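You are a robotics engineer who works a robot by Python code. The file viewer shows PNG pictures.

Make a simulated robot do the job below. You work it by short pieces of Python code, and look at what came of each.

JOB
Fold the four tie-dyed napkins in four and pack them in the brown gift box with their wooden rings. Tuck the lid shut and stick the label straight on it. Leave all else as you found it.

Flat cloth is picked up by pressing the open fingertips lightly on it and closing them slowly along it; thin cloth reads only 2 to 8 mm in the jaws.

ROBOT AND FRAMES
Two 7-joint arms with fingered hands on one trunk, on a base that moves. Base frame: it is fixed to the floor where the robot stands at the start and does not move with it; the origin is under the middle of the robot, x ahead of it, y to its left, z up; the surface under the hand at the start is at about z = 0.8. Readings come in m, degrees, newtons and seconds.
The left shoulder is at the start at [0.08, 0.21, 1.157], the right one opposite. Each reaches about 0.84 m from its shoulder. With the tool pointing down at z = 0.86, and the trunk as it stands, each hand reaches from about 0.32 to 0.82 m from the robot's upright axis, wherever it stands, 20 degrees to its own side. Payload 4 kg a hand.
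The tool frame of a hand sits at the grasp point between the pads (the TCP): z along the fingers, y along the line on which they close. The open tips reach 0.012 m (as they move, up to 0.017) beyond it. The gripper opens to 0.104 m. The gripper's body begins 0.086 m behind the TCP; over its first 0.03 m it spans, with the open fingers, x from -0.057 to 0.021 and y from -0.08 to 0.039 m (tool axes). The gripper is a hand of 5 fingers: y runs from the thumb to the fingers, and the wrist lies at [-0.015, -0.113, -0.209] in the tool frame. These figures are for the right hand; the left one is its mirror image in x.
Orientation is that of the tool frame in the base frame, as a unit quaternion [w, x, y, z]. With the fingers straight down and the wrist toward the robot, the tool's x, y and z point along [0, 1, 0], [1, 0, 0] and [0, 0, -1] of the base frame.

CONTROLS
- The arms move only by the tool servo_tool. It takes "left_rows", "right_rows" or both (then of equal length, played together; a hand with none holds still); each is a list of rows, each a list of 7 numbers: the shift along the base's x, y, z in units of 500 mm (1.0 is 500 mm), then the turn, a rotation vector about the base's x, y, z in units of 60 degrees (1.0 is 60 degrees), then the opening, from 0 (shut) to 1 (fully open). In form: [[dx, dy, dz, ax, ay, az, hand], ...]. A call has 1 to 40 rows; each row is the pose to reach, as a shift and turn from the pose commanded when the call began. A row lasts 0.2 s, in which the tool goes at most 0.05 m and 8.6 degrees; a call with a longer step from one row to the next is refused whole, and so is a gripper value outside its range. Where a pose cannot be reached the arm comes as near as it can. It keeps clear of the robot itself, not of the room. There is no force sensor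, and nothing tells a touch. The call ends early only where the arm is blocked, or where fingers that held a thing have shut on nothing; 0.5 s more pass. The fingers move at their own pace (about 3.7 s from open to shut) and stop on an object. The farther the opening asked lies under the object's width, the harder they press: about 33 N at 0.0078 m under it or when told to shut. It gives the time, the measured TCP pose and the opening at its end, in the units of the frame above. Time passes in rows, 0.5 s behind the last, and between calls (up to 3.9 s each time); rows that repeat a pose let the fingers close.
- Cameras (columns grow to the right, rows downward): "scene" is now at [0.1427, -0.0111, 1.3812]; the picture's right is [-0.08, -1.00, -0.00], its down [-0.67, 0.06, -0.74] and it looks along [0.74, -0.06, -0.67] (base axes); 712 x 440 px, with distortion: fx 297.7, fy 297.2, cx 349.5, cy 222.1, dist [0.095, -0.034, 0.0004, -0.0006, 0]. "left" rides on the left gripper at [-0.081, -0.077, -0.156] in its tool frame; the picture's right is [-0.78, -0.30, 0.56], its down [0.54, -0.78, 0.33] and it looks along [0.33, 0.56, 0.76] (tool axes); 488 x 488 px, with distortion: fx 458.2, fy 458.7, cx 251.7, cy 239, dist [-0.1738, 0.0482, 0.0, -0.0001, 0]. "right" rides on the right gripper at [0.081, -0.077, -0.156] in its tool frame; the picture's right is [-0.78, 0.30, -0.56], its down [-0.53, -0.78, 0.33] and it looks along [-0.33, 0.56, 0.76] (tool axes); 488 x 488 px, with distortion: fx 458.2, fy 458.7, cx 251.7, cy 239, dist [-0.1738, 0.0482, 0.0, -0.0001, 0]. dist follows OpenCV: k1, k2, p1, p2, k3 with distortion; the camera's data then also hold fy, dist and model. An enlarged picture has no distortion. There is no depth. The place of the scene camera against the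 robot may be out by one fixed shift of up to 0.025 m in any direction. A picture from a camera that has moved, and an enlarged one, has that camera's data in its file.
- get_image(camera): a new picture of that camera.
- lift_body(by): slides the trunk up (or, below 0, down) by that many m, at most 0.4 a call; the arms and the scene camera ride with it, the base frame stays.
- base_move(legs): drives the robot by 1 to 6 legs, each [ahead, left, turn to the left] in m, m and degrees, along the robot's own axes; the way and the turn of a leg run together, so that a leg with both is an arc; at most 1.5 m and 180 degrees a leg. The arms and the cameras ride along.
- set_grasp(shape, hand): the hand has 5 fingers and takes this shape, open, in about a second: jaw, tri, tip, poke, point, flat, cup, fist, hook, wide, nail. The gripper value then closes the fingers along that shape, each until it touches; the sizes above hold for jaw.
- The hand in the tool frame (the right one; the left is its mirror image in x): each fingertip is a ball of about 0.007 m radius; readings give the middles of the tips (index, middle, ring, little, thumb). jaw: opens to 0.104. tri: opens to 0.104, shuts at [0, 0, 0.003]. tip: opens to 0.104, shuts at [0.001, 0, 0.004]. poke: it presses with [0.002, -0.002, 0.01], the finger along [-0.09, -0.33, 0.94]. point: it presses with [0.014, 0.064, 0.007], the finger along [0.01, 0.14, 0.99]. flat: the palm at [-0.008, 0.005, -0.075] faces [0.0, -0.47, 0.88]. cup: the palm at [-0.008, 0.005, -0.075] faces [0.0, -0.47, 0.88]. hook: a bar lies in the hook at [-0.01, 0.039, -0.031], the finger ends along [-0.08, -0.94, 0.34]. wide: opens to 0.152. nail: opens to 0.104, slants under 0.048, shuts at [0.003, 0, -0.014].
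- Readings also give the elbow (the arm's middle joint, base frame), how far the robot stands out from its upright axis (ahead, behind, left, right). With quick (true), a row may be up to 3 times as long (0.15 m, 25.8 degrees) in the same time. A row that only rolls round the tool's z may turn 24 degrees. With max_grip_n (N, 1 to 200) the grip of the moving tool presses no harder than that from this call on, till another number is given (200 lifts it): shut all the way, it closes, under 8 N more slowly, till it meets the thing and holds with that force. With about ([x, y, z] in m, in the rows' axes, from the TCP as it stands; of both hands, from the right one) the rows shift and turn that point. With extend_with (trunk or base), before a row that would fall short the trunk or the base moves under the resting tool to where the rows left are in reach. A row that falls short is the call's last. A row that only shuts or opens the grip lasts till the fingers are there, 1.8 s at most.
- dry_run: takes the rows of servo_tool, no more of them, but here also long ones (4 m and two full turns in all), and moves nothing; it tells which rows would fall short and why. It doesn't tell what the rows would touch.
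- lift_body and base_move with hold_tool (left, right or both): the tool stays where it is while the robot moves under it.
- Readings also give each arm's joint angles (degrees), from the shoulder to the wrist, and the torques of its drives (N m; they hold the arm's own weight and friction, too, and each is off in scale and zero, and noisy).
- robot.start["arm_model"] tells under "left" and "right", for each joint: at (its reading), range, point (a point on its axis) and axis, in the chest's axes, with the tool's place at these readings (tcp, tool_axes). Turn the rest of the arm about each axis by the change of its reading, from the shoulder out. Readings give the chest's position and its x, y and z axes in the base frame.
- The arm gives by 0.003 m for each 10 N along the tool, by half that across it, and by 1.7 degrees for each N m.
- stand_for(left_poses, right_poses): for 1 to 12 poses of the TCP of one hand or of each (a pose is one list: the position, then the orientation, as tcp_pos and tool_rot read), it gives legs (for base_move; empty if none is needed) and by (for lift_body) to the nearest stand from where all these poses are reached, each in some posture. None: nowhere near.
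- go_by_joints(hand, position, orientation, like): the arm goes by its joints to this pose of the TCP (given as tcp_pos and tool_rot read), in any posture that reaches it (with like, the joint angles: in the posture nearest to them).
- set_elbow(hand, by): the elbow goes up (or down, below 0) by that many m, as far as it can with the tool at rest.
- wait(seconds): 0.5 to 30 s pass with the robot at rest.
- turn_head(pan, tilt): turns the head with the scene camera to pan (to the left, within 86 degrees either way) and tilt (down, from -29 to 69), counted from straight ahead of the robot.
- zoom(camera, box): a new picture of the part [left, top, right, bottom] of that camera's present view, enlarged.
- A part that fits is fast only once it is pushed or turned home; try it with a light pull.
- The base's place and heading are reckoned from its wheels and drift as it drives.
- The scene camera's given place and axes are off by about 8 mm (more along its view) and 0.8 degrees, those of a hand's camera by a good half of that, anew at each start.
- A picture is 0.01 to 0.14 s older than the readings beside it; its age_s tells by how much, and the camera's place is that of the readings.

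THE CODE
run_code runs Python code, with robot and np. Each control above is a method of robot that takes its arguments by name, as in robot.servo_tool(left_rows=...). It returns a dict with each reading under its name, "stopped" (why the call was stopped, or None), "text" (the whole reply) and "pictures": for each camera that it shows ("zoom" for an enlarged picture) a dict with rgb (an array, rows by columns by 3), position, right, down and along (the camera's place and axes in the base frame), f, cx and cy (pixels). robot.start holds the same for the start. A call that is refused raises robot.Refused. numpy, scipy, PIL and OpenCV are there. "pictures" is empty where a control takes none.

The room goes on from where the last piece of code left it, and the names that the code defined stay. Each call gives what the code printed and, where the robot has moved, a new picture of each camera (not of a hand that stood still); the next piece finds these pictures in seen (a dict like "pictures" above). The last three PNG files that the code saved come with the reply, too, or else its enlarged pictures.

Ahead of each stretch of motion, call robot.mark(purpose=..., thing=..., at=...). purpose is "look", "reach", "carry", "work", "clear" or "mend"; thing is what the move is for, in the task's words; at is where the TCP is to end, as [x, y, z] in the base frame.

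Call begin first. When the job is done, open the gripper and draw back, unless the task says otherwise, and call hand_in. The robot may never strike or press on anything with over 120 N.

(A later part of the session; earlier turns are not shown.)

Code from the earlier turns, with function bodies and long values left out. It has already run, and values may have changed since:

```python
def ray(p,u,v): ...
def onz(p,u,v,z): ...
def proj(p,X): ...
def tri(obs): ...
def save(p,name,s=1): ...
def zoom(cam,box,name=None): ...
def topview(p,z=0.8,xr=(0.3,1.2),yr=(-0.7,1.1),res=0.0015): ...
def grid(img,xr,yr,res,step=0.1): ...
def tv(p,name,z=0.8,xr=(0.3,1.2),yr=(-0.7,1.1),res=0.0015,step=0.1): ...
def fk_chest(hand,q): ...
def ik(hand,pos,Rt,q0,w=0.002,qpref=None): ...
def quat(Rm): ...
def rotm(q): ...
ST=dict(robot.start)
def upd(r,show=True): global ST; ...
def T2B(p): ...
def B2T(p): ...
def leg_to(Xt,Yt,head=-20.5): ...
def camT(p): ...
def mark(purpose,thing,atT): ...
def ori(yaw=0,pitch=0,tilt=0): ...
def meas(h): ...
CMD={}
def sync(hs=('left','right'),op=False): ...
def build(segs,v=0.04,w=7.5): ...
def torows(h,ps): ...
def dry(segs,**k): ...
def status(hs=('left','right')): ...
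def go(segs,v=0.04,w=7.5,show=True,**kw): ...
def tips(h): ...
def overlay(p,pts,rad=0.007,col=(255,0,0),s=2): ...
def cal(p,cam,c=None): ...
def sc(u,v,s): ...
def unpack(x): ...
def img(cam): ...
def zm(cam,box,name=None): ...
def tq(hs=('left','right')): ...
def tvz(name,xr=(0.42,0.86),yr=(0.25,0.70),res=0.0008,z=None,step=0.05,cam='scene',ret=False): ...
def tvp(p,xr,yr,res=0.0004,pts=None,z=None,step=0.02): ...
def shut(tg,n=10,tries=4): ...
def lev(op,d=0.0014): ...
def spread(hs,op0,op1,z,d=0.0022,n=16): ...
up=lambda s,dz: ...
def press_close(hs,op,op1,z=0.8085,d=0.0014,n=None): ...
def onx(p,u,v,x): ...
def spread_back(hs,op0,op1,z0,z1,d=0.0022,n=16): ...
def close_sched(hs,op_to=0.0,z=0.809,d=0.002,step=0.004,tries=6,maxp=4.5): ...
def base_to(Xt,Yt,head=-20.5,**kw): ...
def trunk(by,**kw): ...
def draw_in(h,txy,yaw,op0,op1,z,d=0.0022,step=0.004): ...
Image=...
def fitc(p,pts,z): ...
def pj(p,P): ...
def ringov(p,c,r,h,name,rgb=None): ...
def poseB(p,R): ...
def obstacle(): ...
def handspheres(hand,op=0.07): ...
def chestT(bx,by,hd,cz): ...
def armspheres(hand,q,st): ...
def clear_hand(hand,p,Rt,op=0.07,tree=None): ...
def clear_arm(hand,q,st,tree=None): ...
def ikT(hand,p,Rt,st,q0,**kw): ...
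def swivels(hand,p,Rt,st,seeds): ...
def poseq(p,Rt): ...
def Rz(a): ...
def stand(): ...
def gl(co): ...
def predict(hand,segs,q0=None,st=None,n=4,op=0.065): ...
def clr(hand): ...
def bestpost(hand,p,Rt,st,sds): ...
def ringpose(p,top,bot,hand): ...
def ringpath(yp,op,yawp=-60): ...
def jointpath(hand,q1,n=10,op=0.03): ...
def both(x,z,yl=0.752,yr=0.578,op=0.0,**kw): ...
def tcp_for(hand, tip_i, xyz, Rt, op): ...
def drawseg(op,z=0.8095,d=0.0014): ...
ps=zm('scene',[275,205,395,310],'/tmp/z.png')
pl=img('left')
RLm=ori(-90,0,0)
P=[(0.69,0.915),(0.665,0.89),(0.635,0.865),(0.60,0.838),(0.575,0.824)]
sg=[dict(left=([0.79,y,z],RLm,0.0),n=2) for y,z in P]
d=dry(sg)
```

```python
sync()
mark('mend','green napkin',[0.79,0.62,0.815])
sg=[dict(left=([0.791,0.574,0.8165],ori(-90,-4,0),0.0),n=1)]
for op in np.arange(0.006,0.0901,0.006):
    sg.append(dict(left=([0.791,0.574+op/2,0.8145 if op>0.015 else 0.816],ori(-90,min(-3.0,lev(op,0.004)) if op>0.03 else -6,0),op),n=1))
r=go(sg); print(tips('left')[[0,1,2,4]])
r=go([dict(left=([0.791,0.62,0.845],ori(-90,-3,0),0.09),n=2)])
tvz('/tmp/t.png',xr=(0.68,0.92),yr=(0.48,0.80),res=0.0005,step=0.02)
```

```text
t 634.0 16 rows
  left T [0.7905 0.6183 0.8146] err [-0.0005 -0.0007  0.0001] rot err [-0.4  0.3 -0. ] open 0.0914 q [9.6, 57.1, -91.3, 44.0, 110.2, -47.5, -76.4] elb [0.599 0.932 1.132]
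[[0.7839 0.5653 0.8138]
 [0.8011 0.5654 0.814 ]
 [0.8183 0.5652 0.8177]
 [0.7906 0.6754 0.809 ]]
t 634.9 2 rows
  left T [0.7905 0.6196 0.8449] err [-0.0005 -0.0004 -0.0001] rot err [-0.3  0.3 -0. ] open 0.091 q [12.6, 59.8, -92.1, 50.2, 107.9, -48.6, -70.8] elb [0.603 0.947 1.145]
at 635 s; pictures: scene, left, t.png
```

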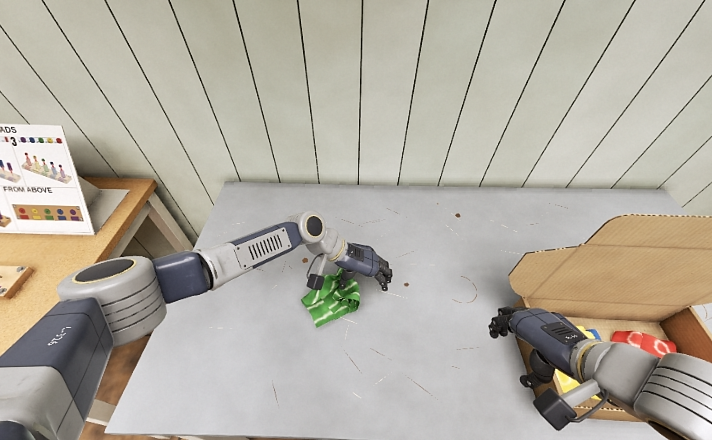

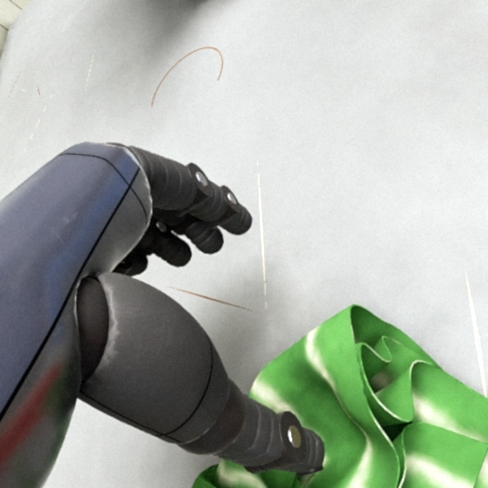

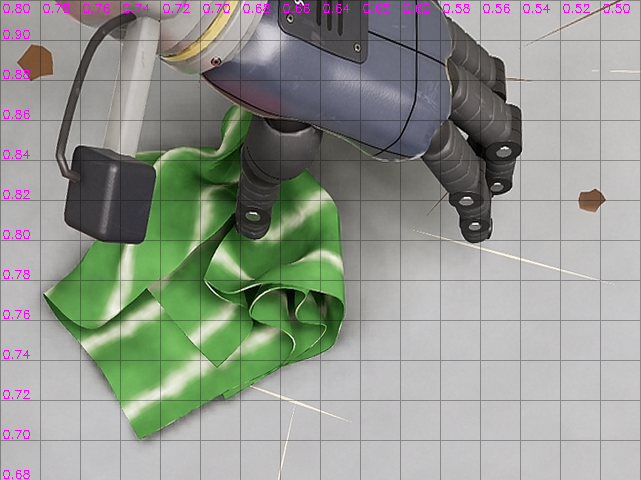

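```python
sync()
e1=np.array([0.54,-0.84]); e2=np.array([0.84,0.54]); BLc=np.array([0.70,0.731])
yaw=33; op0=0.032
th=BLc+0.008*e2+0.02*e1
Rr=ori(yaw,lev(op0,0.0014),0)
pr_=tcp_for('right',4,[th[0],th[1],0.835],Rr,op0)
mark('mend','green napkin',list(pr_))
sg=[dict(left=([0.79,0.66,0.90],ori(-80,-2,0),0.07),n=2),dict(left=([0.78,0.90,0.95],ori(-35,-2,0),0.04),right=([0.68,0.58,0.92],ori(25,0,0),0.04)),dict(right=(pr_,Rr,op0))]
predict('right',sg[1:],n=2)
d=dry(sg)
if 'every row' in d['text']:
    r=go(sg)
    p_=img('right'); T=tips('right').copy(); print(T[[0,1,4]])
    Image.fromarray(tvp(p_,(0.68,0.84),(0.64,0.80),res=0.0003,z=0.803,pts=T)).save('/tmp/t_right.png')
```

```text
[0.68 0.58 0.92] hand 0.119 arm 0.164 err 0.0 [  56.   55. -114.  116.   20.  -63.   54.]
[0.738 0.732 0.839] hand 0.247 arm 0.11 err 0.0 [  17.   48. -100.   82.   17.  -51.   56.]
14 rows: every row is in reach
left fingertips at the last pose, as now bent (base frame): [[1.071, 0.524, 0.948], [1.085, 0.534, 0.948], [1.099, 0.542, 0.952], [1.109, 0.553, 0.968], [1.016, 0.614, 0.945]]
right fingertips at the last pose, as now bent (base frame): [[0.982, 0.441, 0.836], [0.986, 0.425, 0.836], [0.989, 0.409, 0.84], [0.995, 0.394, 0.853], [0.91, 0.419, 0.835]]
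t 638.9 14 rows
  left T [0.7811 0.9008 0.9493] err [ 0.0011  0.0008 -0.0007] rot err [ 0.  -0.3  0.1] open 0.0407 q [65.6, 80.6, -110.9, 94.4, 82.4, -31.0, -6.3] elb [0.455 1.146 1.253]
  right T [0.7369 0.7331 0.8388] err [-0.0006  0.0016  0.0001] rot err [-0.3 -0.1 -0.2] open 0.0325 q [17.3, 45.1, -96.0, 81.6, 15.2, -52.2, 52.4] elb [0.564 0.367 1.085]
[[0.7521 0.7504 0.8348]
 [0.763  0.736  0.8356]
 [0.7174 0.7198 0.835 ]]
at 639 s; pictures: scene, right, left, t_right.png
```

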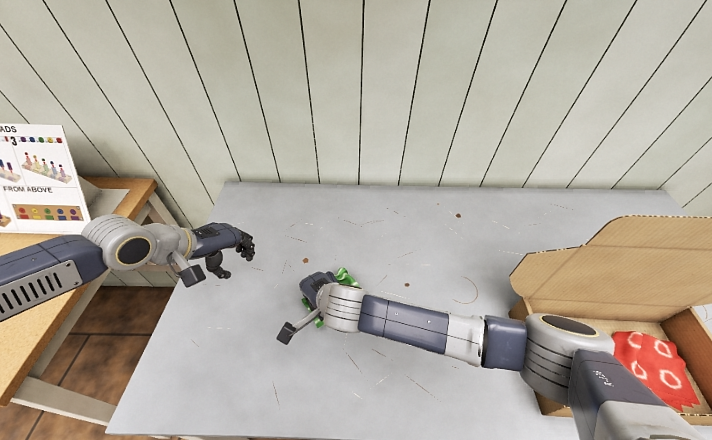

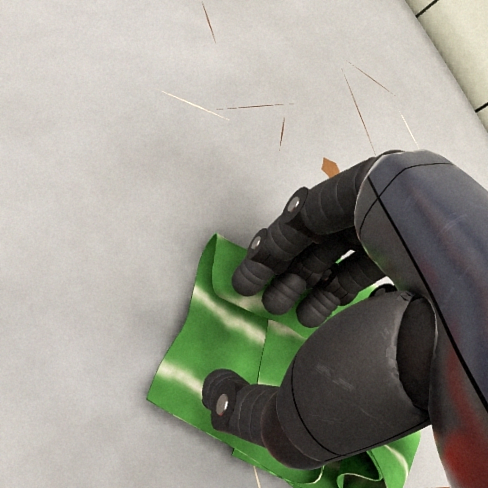

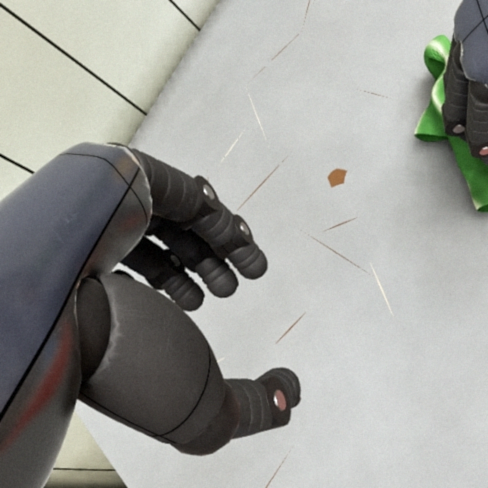

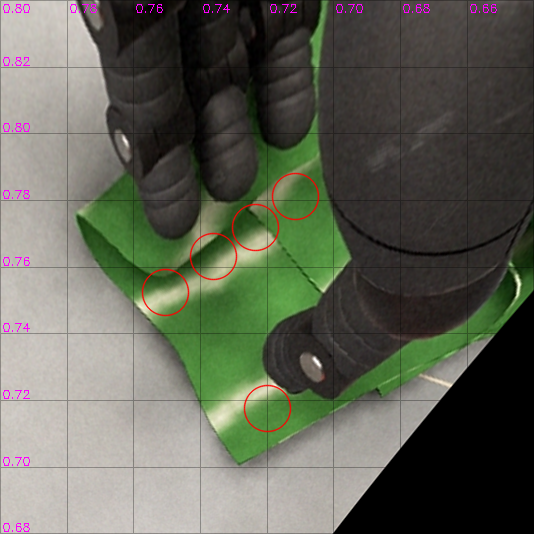

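```python
def thumbfix(hand,th,yaw,op,z,d=0.0014):
    yv=np.array([np.cos(np.radians(yaw)),np.sin(np.radians(yaw))]); c=np.array(th)+yv*(op/2+0.008)
    return {hand:([c[0],c[1],z],ori(yaw,max(-3.5,lev(op,d)),0),op),'n':1}
th=np.array([0.7174,0.7198])-0.003*e2+np.array([0.0006,-0.0016]); op0=0.029
s_=thumbfix('right',th,33,op0,0.8092); s_['n']=3
r=go([s_]); print(tips('right')[[0,1,4]])
sg=[thumbfix('right',th,33,op,0.8092) for op in (0.025,0.021,0.017,0.013)]+[thumbfix('right',th,33,0.009,0.810),thumbfix('right',th,33,0.005,0.811),thumbfix('right',th,33,0.001,0.8118)]
r=go(sg); print(tips('right')[[0,1,4]],r['stopped'])
zm('right',[120,200,340,440],'/tmp/z.png')
```

```text
t 640.0 3 rows
  right T [0.7339 0.7308 0.8128] err [-0.0004  0.002   0.0036] rot err [-0.1  0.  -0.2] open 0.0293 q [17.4, 42.3, -96.8, 77.8, 12.4, -48.4, 52.7] elb [0.555 0.37  1.075]
[[0.748  0.7473 0.8093]
 [0.7585 0.7339 0.809 ]
 [0.7171 0.7203 0.8107]]
t 641.9 7 rows
  right T [0.7226 0.7221 0.812 ] err [-0.      0.0009  0.0002] rot err [-0.1  0.  -0. ] open 0.0059 q [22.5, 39.7, -99.8, 81.5, 7.7, -48.1, 53.7] elb [0.538 0.356 1.066]
[[0.7326 0.7326 0.8089]
 [0.735  0.7168 0.8095]
 [0.7243 0.7245 0.8151]] None
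at 642 s; pictures: scene, right, z.png
```

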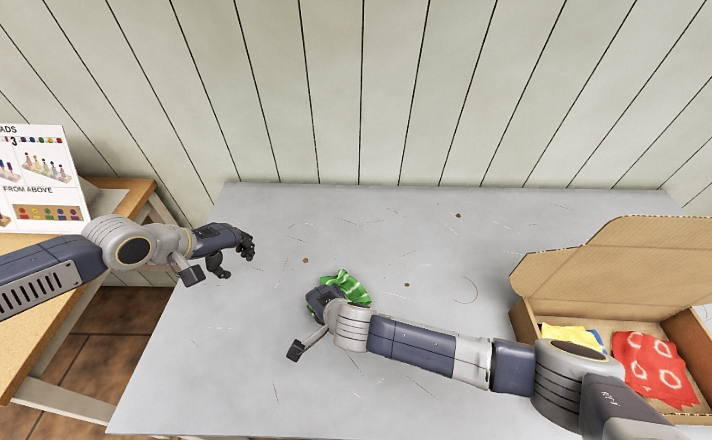

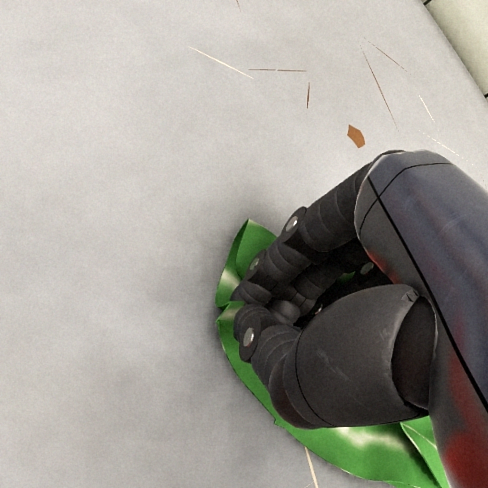

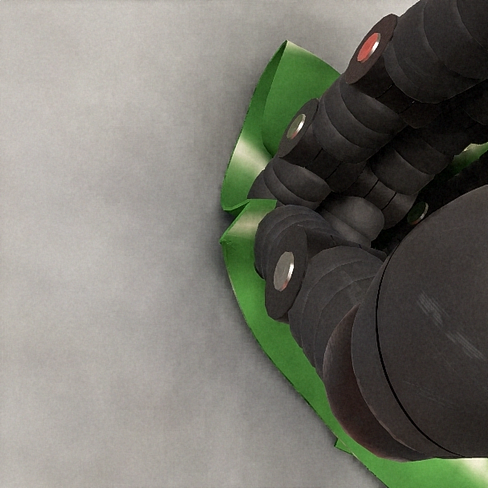

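```python
c=CMD['right'][0]
r=go([dict(right=([c[0],c[1],0.82],ori(33,-3,0),0.0005),n=2),dict(right=([c[0]-0.005,c[1],0.87],ori(30,-2,0),0.0005),n=3)]); print(ST['right_fingertips'],r['stopped'])
zm('scene',[280,250,400,345],'/tmp/z.png')
```

```text
t 643.6 5 rows
  right T [0.7171 0.7229 0.87  ] err [-0.0005  0.0017  0.    ] rot err [-0.1 -0.2 -0. ] open 0.0032 q [21.3, 43.7, -96.2, 91.1, 12.4, -60.6, 54.4] elb [0.554 0.355 1.08 ]
[[0.0067, 0.0138, 0.0053], [-0.0106, 0.0072, 0.0025], [-0.0264, 0.003, 0.0], [-0.0431, 0.0061, -0.0132], [0.0022, 0.0048, -0.0017]] None
at 644 s; pictures: scene, right, z.png
```

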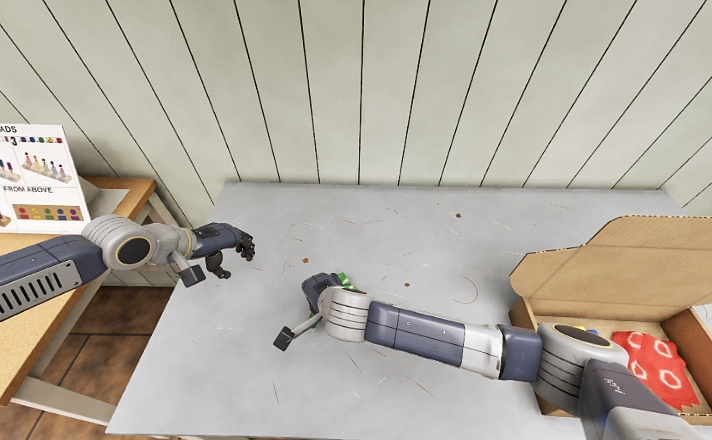

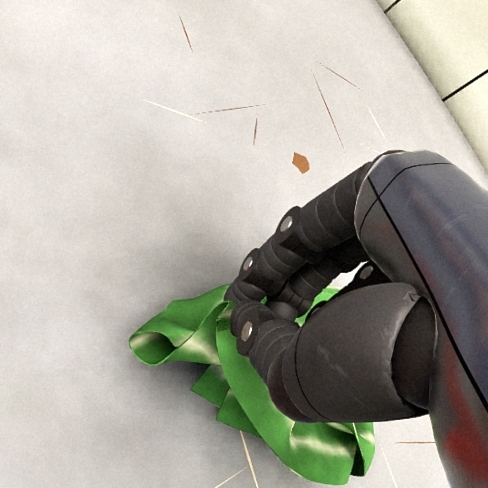

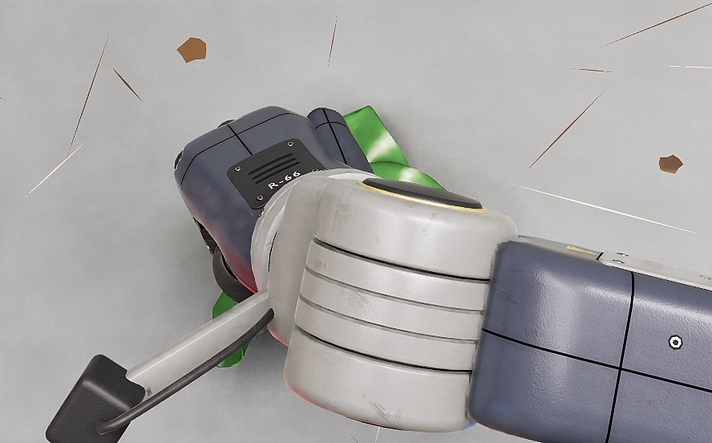

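```python
sg=[dict(right=([0.73,0.70,0.98],ori(33,-12,0),0.0005),v=0.03),dict(right=([0.80,0.65,1.20],ori(45,-40,0),0.0005),v=0.03)]
predict('right',sg,n=3)
d=dry(sg)
if 'every row' in d['text']:
    r=go(sg); clr('right')
    ps=zm('scene',[270,90,440,330],'/tmp/z.png')
```

```text
[0.73 0.7  0.98] hand 0.275 arm 0.129 err 0.0 [ 32.  50. -95. 109.  15. -64.  50.]
[0.8  0.65 1.2 ] hand 0.228 arm 0.133 err 0.0 [ 50.  72. -80. 115.  45. -34.  32.]
12 rows: every row is in reach
right fingertips at the last pose, as now bent (base frame): [[0.987, 0.34, 1.205], [0.987, 0.323, 1.203], [0.992, 0.306, 1.202], [0.991, 0.288, 1.214], [0.979, 0.332, 1.205]]
t 646.8 12 rows
  right T [0.8001 0.6513 1.201 ] err [0.0001 0.0013 0.001 ] rot err [ 0.1  0.  -0.1] open 0.0017 q [49.7, 71.8, -79.7, 115.0, 44.7, -34.5, 31.9] elb [0.538 0.219 1.199]
right clear hand [0.23  0.384] arm [0.134 0.337]
at 647 s; pictures: scene, right, z.png
```

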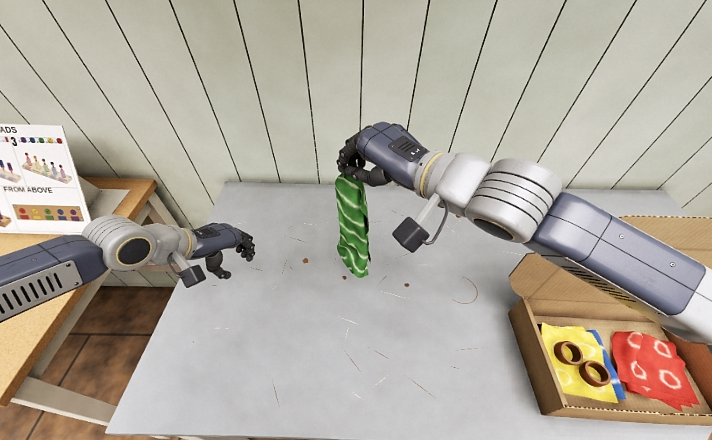

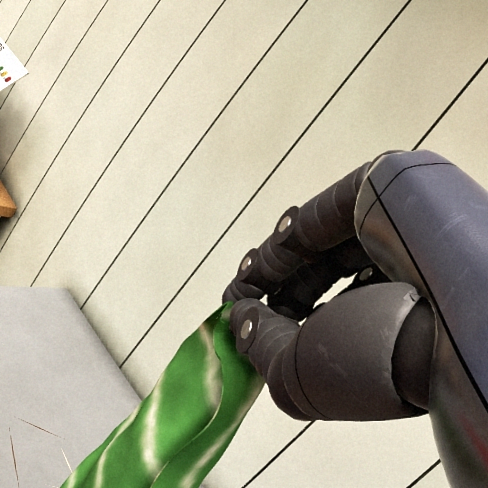

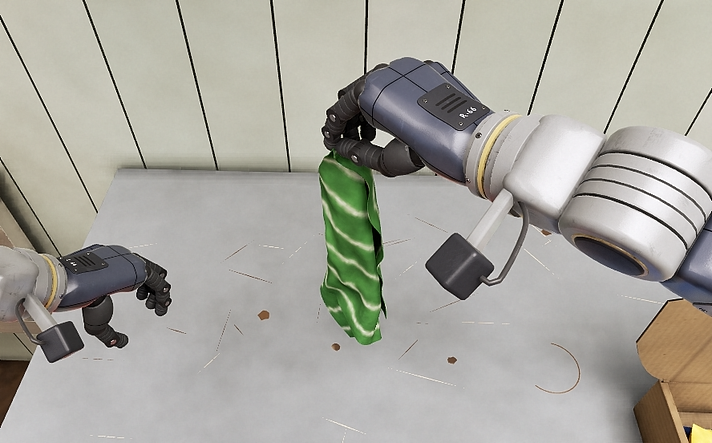

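```python
ps=zm('scene',[318,195,390,285],'/tmp/z.png')
pl=img('left'); Image.fromarray(pl['rgb']).save('/tmp/l.png')
```

```text
at 651 s; pictures: z.png, l.png
```

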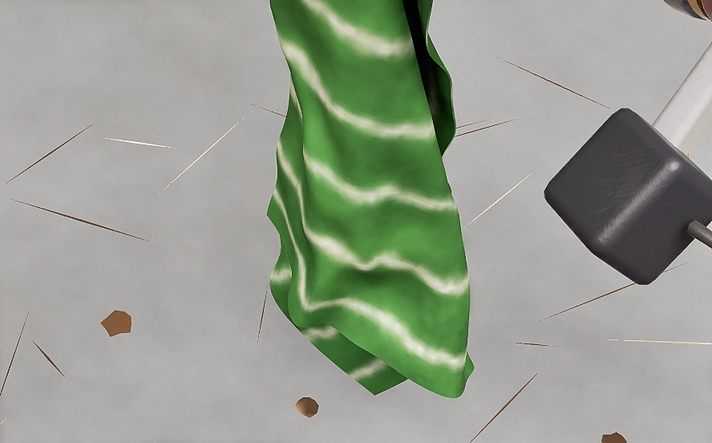

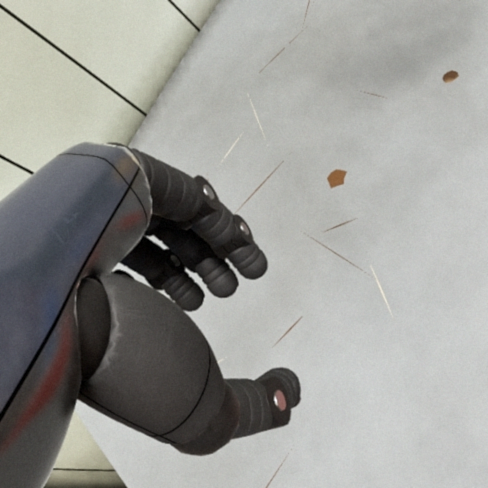

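```python
mark('mend','green napkin',[0.80,0.82,0.825])
y0=0.49; L=0.325
sg=[dict(right=([0.80,y0,1.175],ori(45,-38,0),0.0005),left=([0.70,1.0,0.97],ori(-35,-2,0),0.04),v=0.025),dict(right=([0.80,y0,1.145],ori(45,-36,0),0.0005),n=3)]
for a in (10,25,40,55,70,82,88):
    t=np.radians(a); sg.append(dict(right=([0.80,y0+(L+0.01)*np.sin(t),0.808+L*np.cos(t)+(0.004 if a>80 else 0)],ori(45,-35*(1-a/90),0),0.0005),v=0.025))
predict('right',sg,n=2)
d=dry(sg)
if 'every row' in d['text']:
    r=go(sg); clr('right')
    tvz('/tmp/t.png',xr=(0.64,0.96),yr=(0.44,0.88),res=0.0006,step=0.02)
```

```text
[0.8   0.49  1.175] hand 0.104 arm 0.103 err 0.0 [ 77.  65. -77. 109.  97. -39. -28.]
[0.8   0.49  1.145] hand 0.091 arm 0.09 err 0.0 [ 78.  62. -81. 108.  95. -38. -30.]
[0.8   0.548 1.128] hand 0.112 arm 0.109 err 0.0 [ 68.  64. -83. 111.  75. -37.  -7.]
[0.8   0.632 1.103] hand 0.169 arm 0.13 err 0.0 [ 49.  61. -81. 109.  51. -46.  14.]
[0.8   0.705 1.057] hand 0.218 arm 0.113 err 0.0 [ 32.  59. -81. 101.  39. -50.  25.]
[0.8   0.764 0.994] hand 0.263 arm 0.096 err 0.0 [ 17.  57. -82.  88.  33. -50.  30.]
[0.8   0.805 0.919] hand 0.305 arm 0.097 err 0.0 [  5.  55. -82.  72.  32. -45.  32.]
[0.8   0.822 0.857] hand 0.338 arm 0.113 err 0.0 [ -4.  54. -82.  57.  36. -40.  30.]
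[0.8   0.825 0.823] hand 0.356 arm 0.133 err 0.0 [ -9.  53. -81.  48.  39. -36.  27.]
34 rows: every row is in reach
left fingertips at the last pose, as now bent (base frame): [[1.017, 0.666, 0.967], [1.031, 0.676, 0.967], [1.045, 0.685, 0.971], [1.058, 0.691, 0.983], [0.99, 0.715, 0.966]]
right fingertips at the last pose, as now bent (base frame): [[1.048, 0.505, 0.818], [1.048, 0.486, 0.82], [1.052, 0.47, 0.822], [1.06, 0.456, 0.836], [1.044, 0.499, 0.826]]
t 659.2 34 rows
  left T [0.7011 1.0012 0.9696] err [ 0.0011  0.0012 -0.0004] rot err [-0.1 -0.3  0.1] open 0.0407 q [90.3, 81.0, -108.2, 100.6, 99.7, -39.1, -35.8] elb [0.328 1.161 1.254]
  right T [0.7994 0.8256 0.8232] err [-0.0006  0.0008 -0.0001] rot err [ 0.1 -0.1 -0.1] open 0.0008 q [-8.8, 58.2, -92.7, 48.8, 44.7, -33.3, 33.9] elb [0.62  0.47  1.138]
right clear hand [0.361 0.011] arm [0.136 0.136]
at 659 s; pictures: scene, right, left, t.png
```

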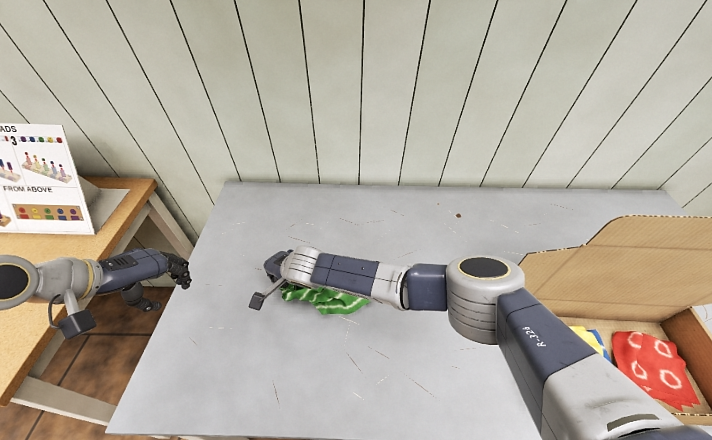

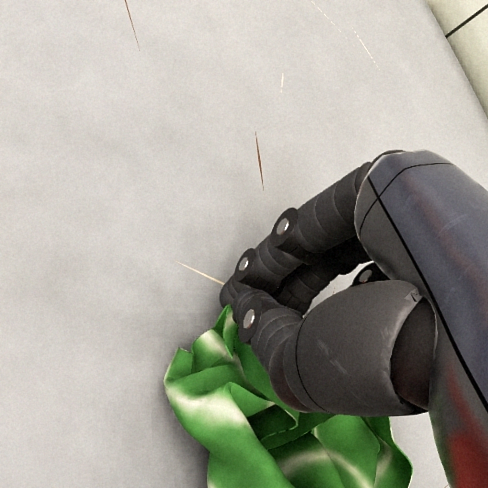

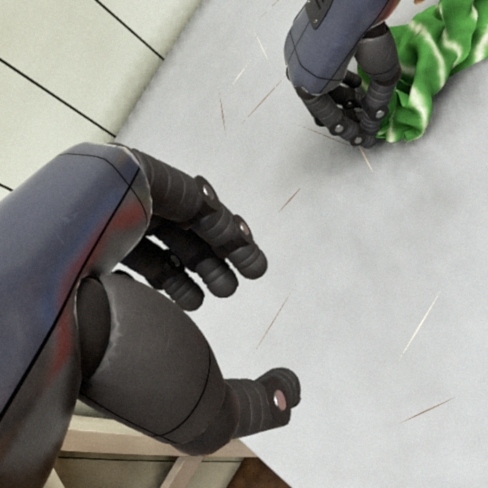

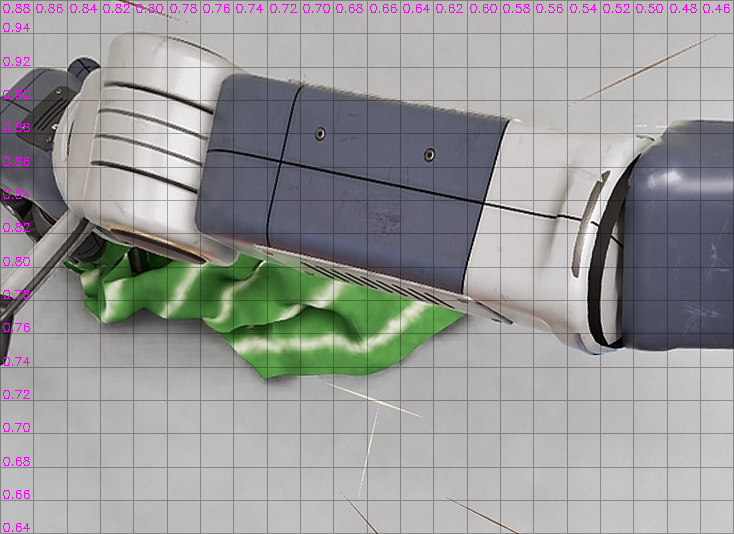

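```python
zm('right',[140,260,340,460],'/tmp/z.png')
zm('left',[300,0,488,188],'/tmp/z2.png')
print(ST['right_fingertips'])
```

```text
[[0.007, 0.014, 0.0063], [-0.01, 0.0061, 0.0036], [-0.0265, 0.0031, 0.0014], [-0.0434, 0.0054, -0.0141], [0.0032, 0.0086, -0.004]]
at 659 s; pictures: z.png, z2.png
```

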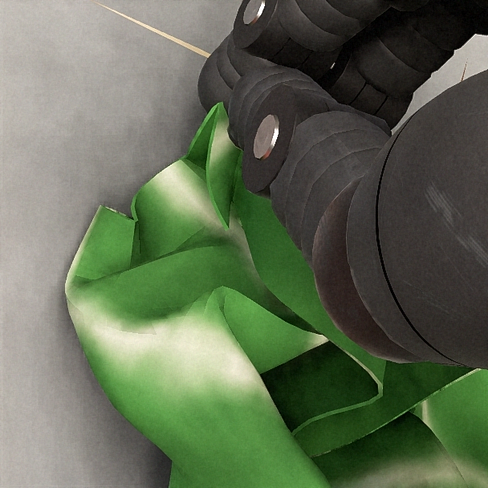

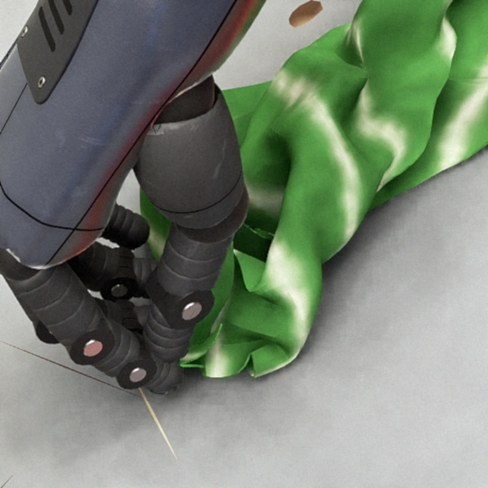

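```python
sg=[dict(right=([0.79,0.86,0.835],ori(48,-8,0),0.0),left=([0.62,1.06,0.98],ori(-25,-2,0),0.04),n=3),dict(right=([0.78,0.95,0.828],ori(55,-15,0),0.0),n=4)]
d=dry(sg)
if 'every row' in d['text']:
    r=go(sg); print(ST['right_fingertips'])
    tvz('/tmp/t.png',xr=(0.64,0.96),yr=(0.54,0.98),res=0.0006,step=0.02)
```

```text
7 rows: every row is in reach
left fingertips at the last pose, as now bent (base frame): [[0.967, 0.753, 0.977], [0.979, 0.764, 0.977], [0.992, 0.776, 0.981], [1.003, 0.785, 0.993], [0.933, 0.796, 0.976]]
right fingertips at the last pose, as now bent (base frame): [[1.072, 0.631, 0.826], [1.074, 0.613, 0.827], [1.081, 0.597, 0.828], [1.089, 0.583, 0.842], [1.068, 0.624, 0.834]]
t 661.4 7 rows
  left T [0.6207 1.0609 0.9793] err [ 0.0007  0.0009 -0.0007] rot err [0.2 0.1 0.1] open 0.0407 q [106.6, 92.1, -117.3, 107.3, 113.7, -30.5, -46.3] elb [0.247 1.145 1.319]
  right T [0.7806 0.9509 0.8277] err [ 0.0006  0.0009 -0.0003] rot err [-0.1 -0.  -0.1] open 0.0006 q [-30.2, 57.9, -90.4, 27.2, 41.7, -11.6, 36.9] elb [0.592 0.561 1.14 ]
[[0.007, 0.014, 0.0063], [-0.01, 0.0061, 0.0036], [-0.0265, 0.0031, 0.0014], [-0.0434, 0.0054, -0.0141], [0.0032, 0.0086, -0.004]]
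at 661 s; pictures: scene, right, left, t.png
```

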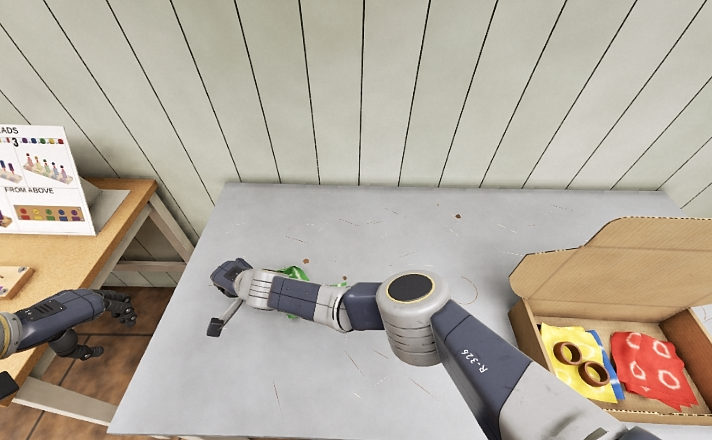

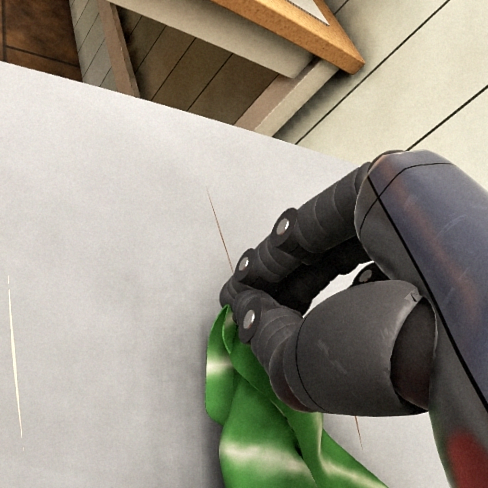

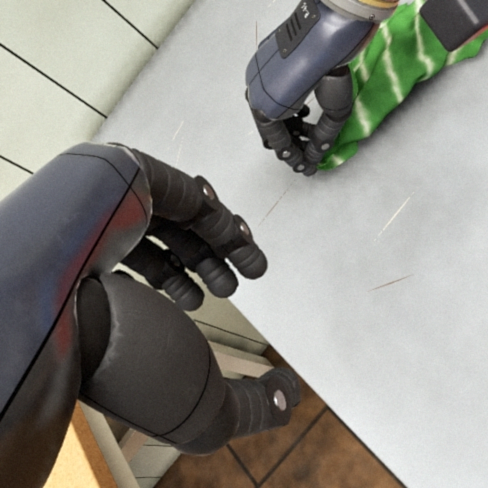

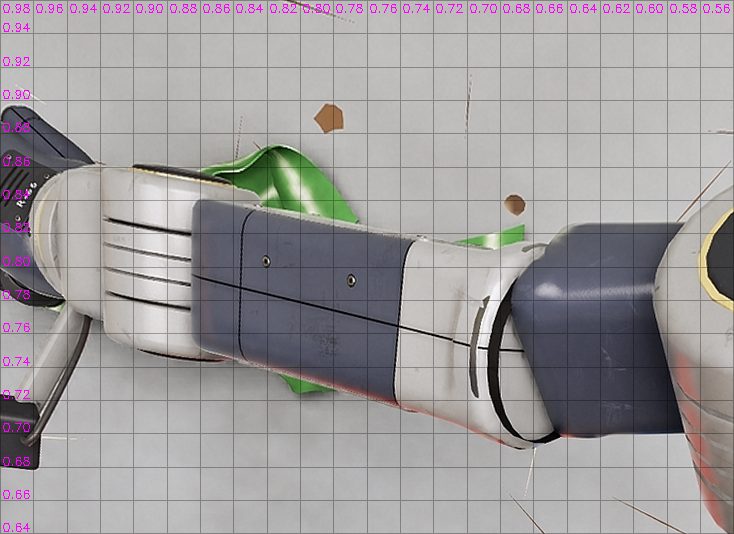

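```python
mark('clear','green napkin',[0.70,0.50,0.98])
sg=[dict(right=([0.782,0.953,0.824],ori(55,-12,0),0.03),n=1),dict(right=([0.785,0.955,0.87],ori(55,-12,0),0.04),n=2)]
r=go(sg)
Image.fromarray(img('right')['rgb']).save('/tmp/r.png')
```

```text
t 662.5 3 rows
  right T [0.7852 0.9559 0.87  ] err [0.0002 0.0009 0.    ] rot err [-0.   0.1  0. ] open 0.037 q [-27.5, 65.8, -98.5, 34.0, 55.4, -18.9, 33.3] elb [0.615 0.56  1.175]
at 662 s; pictures: scene, right, r.png
```

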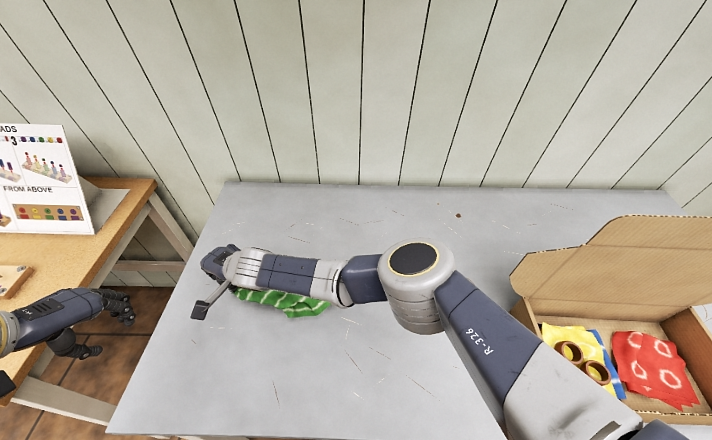

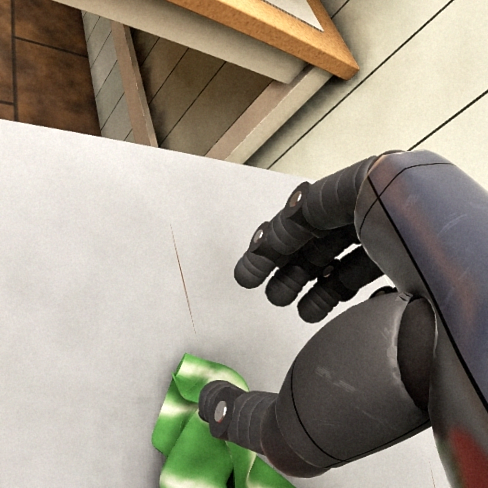

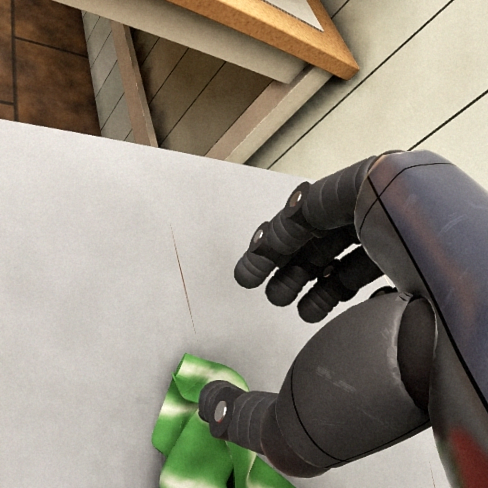

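```python
sg=[dict(right=([0.77,0.80,0.93],ori(45,-8,0),0.04)),dict(right=([0.74,0.56,0.95],ori(45,-3,0),0.04))]
predict('right',sg,n=2)
r=go(sg)
tvz('/tmp/t.png',xr=(0.68,0.92),yr=(0.62,1.0),res=0.0005,step=0.02)
zm('scene',[225,245,355,330],'/tmp/z.png')
zm('right',[0,0,300,300],'/tmp/z2.png')
```

```text
[0.77 0.8  0.93] hand 0.327 arm 0.101 err 0.0 [   8.   67. -100.   80.   33.  -43.   52.]
[0.74 0.56 0.95] hand 0.13 arm 0.084 err 0.0 [  49.   86. -119.  106.   51.  -27.   37.]
t 665.5 12 rows
  right T [0.7393 0.56   0.951 ] err [-0.0007 -0.      0.001 ] rot err [-0.1  0.  -0.3] open 0.0397 q [49.4, 85.2, -118.4, 106.3, 51.6, -28.1, 36.0] elb [0.551 0.21  1.28 ]
at 665 s; pictures: scene, right, t.png, z.png, z2.png
```

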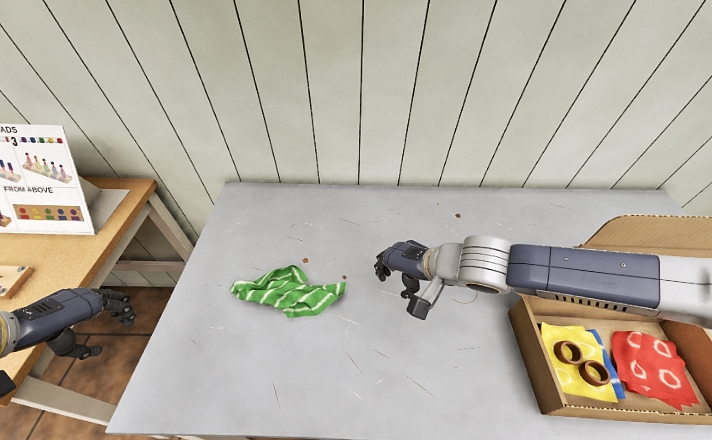

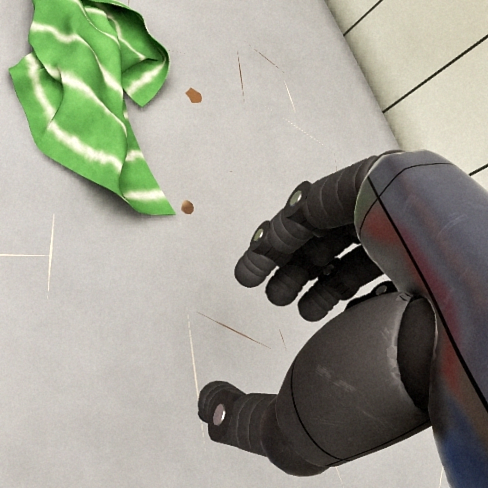

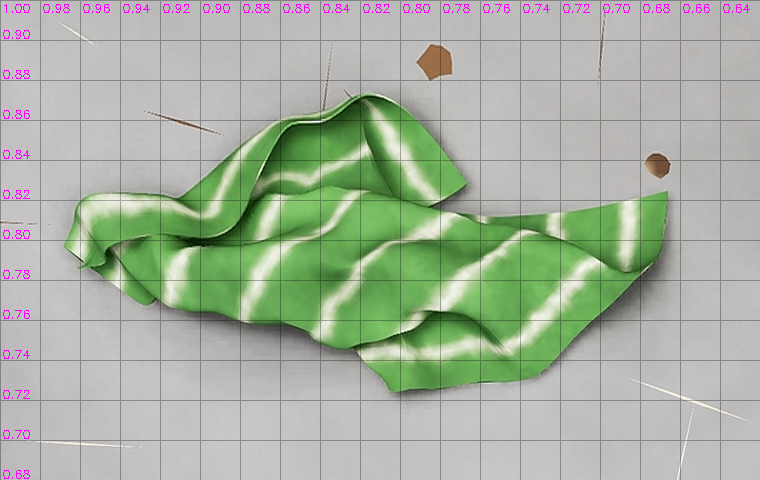

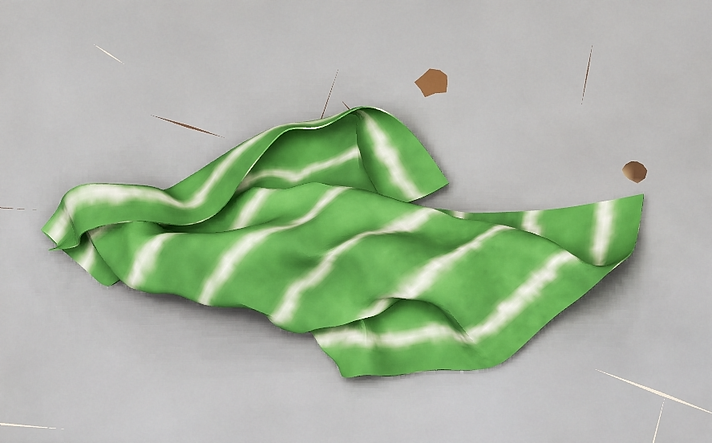

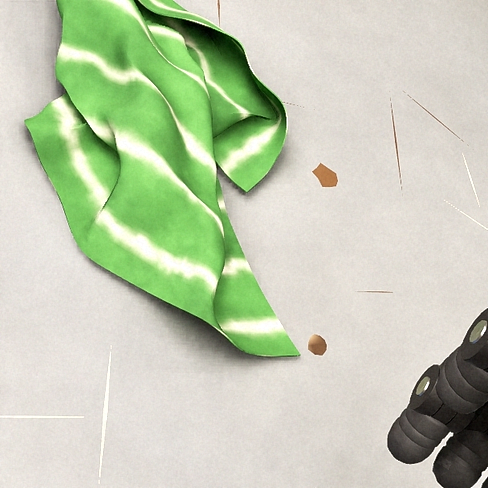

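```python
sync()
Rl=ori(-20,-24,0); Rr=ori(20,-24,0); opx=0.04
def thumbs(N,O,z=0.8063,**kw):
    s={}
    if N is not None: s['left']=(tcp_for('left',4,[N[0],N[1],z],Rl,opx),Rl,opx)
    if O is not None: s['right']=(tcp_for('right',4,[O[0],O[1],z],Rr,opx),Rr,opx)
    s.update(kw); return s
N0=[0.734,0.794]; O0=[0.812,0.678]
mark('mend','green napkin',list(thumbs(N0,O0)['right'][0]))
sg=[thumbs([0.72,0.86],[0.80,0.64],0.89),thumbs(N0,O0,0.83)]
d=dry(sg+[thumbs(N0,O0),thumbs([0.69,0.81],[0.78,0.59]),thumbs([0.655,0.80],[0.655,0.56])])
if 'every row' in d['text']:
    r=go(sg)
    for h,xr,yr in (('right',(0.75,0.88),(0.63,0.78)),('left',(0.70,0.82),(0.70,0.85))):
        p_=img(h); T=tips(h).copy(); print(T[[0,1,4]])
        Image.fromarray(tvp(p_,xr,yr,res=0.0003,z=0.804,pts=T)).save(f'/tmp/t_{h}.png')
```

```text
18 rows: every row is in reach
left fingertips at the last pose, as now bent (base frame): [[0.928, 0.482, 0.828], [0.939, 0.495, 0.828], [0.949, 0.509, 0.832], [0.956, 0.521, 0.844], [0.893, 0.52, 0.807]]
right fingertips at the last pose, as now bent (base frame): [[0.861, 0.301, 0.827], [0.862, 0.284, 0.827], [0.859, 0.268, 0.831], [0.856, 0.252, 0.842], [0.81, 0.295, 0.805]]
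t 668.1 10 rows
  left T [0.7564 0.7854 0.8444] err [-0.0005 -0.0002  0.0003] rot err [ 0.1 -0.3 -0.3] open 0.0409 q [52.9, 62.1, -138.3, 94.0, 139.2, 40.2, -63.1] elb [0.503 1.093 1.167]
  right T [0.8347 0.6865 0.8436] err [-0.0001  0.0002 -0.0005] rot err [ 0.  -0.2  0.4] open 0.0397 q [27.2, 33.0, -90.4, 74.1, -25.5, -36.0, 72.5] elb [0.502 0.355 1.043]
[[0.8578 0.7016 0.8514]
 [0.864  0.6857 0.8515]
 [0.8126 0.6785 0.8286]]
[[0.779  0.7702 0.8516]
 [0.785  0.7869 0.8514]
 [0.7336 0.7933 0.8297]]
at 668 s; pictures: scene, right, left, t_right.png, t_left.png
```

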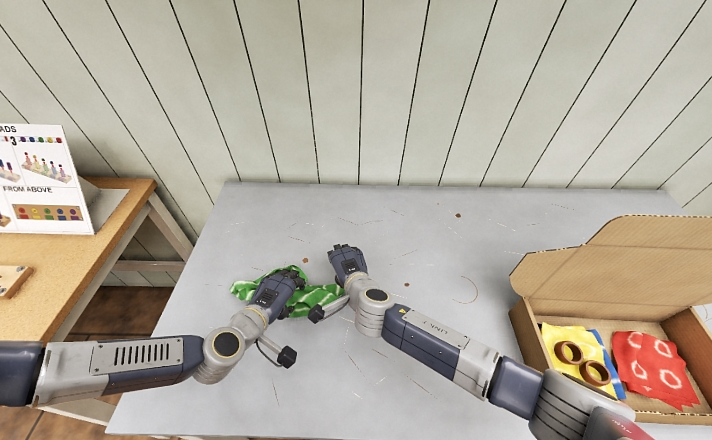

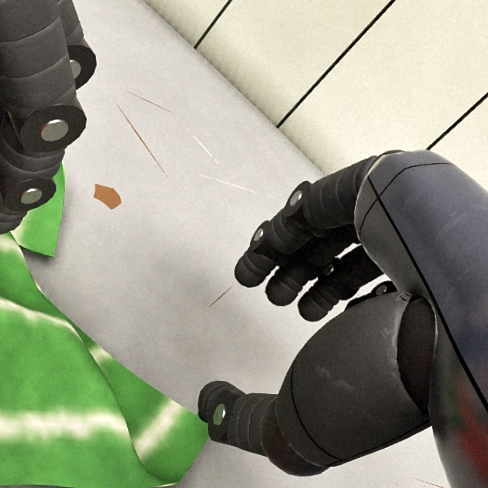

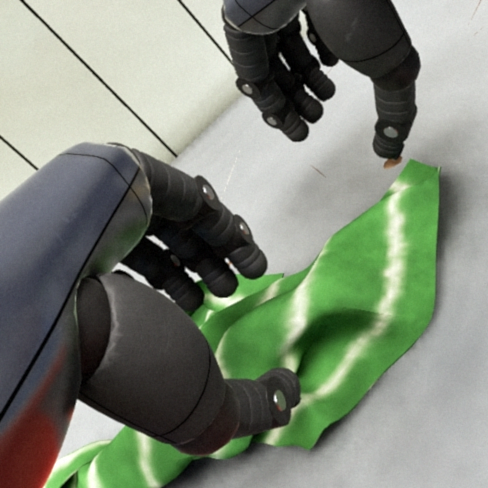

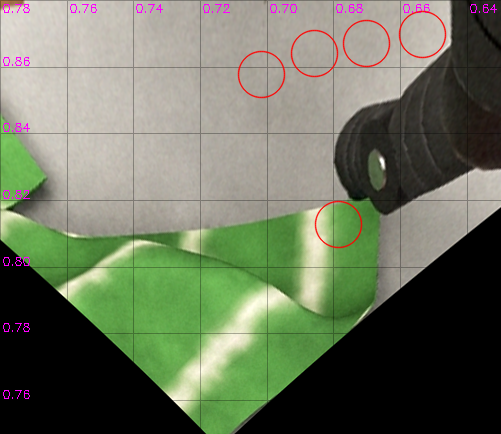

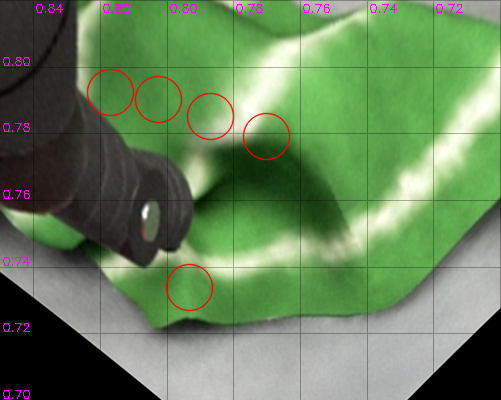

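```python
O0=[0.811,0.677]
r=go([thumbs(N0,O0,n=3)]); print(tips('left')[4],tips('right')[4])
r=go([thumbs([0.71,0.805],[0.80,0.615],v=0.012),thumbs([0.68,0.80],[0.725,0.57],v=0.015),thumbs([0.655,0.795],[0.655,0.558],v=0.015)]); clr('right')
tvz('/tmp/t.png',xr=(0.62,0.96),yr=(0.50,0.96),res=0.0006,step=0.02)
```

```text
t 669.2 3 rows
  left T [0.7562 0.7856 0.8223] err [-0.0007 -0.0001  0.0019] rot err [ 0.  -0.1  0.1] open 0.0403 q [55.5, 56.3, -136.9, 89.1, 135.1, 36.9, -64.2] elb [0.485 1.088 1.141]
  right T [0.8332 0.6858 0.8229] err [-0.0007  0.0005  0.0025] rot err [ 0.1 -0.3  0.5] open 0.0393 q [25.7, 31.0, -88.9, 69.6, -30.3, -32.8, 76.1] elb [0.496 0.363 1.038]
[0.7343 0.7933 0.8101] [0.8131 0.6788 0.8095]
t 674.3 17 rows
  left T [0.679  0.7877 0.8242] err [0.0012 0.001  0.0038] rot err [ 0.2 -0.2  0.1] open 0.0407 q [86.9, 45.1, -146.4, 98.9, 125.9, 29.6, -83.2] elb [0.352 1.089 1.096]
  right T [0.6788 0.5657 0.8238] err [ 0.0009 -0.0006  0.0034] rot err [-0.1 -0.4 -0.1] open 0.0416 q [11.7, -26.8, -14.1, 99.0, 41.4, -18.6, -54.3] elb [0.214 0.467 1.037]
right clear hand [0.187 0.   ] arm [0.192 0.094]
at 674 s; pictures: scene, right, left, t.png
```

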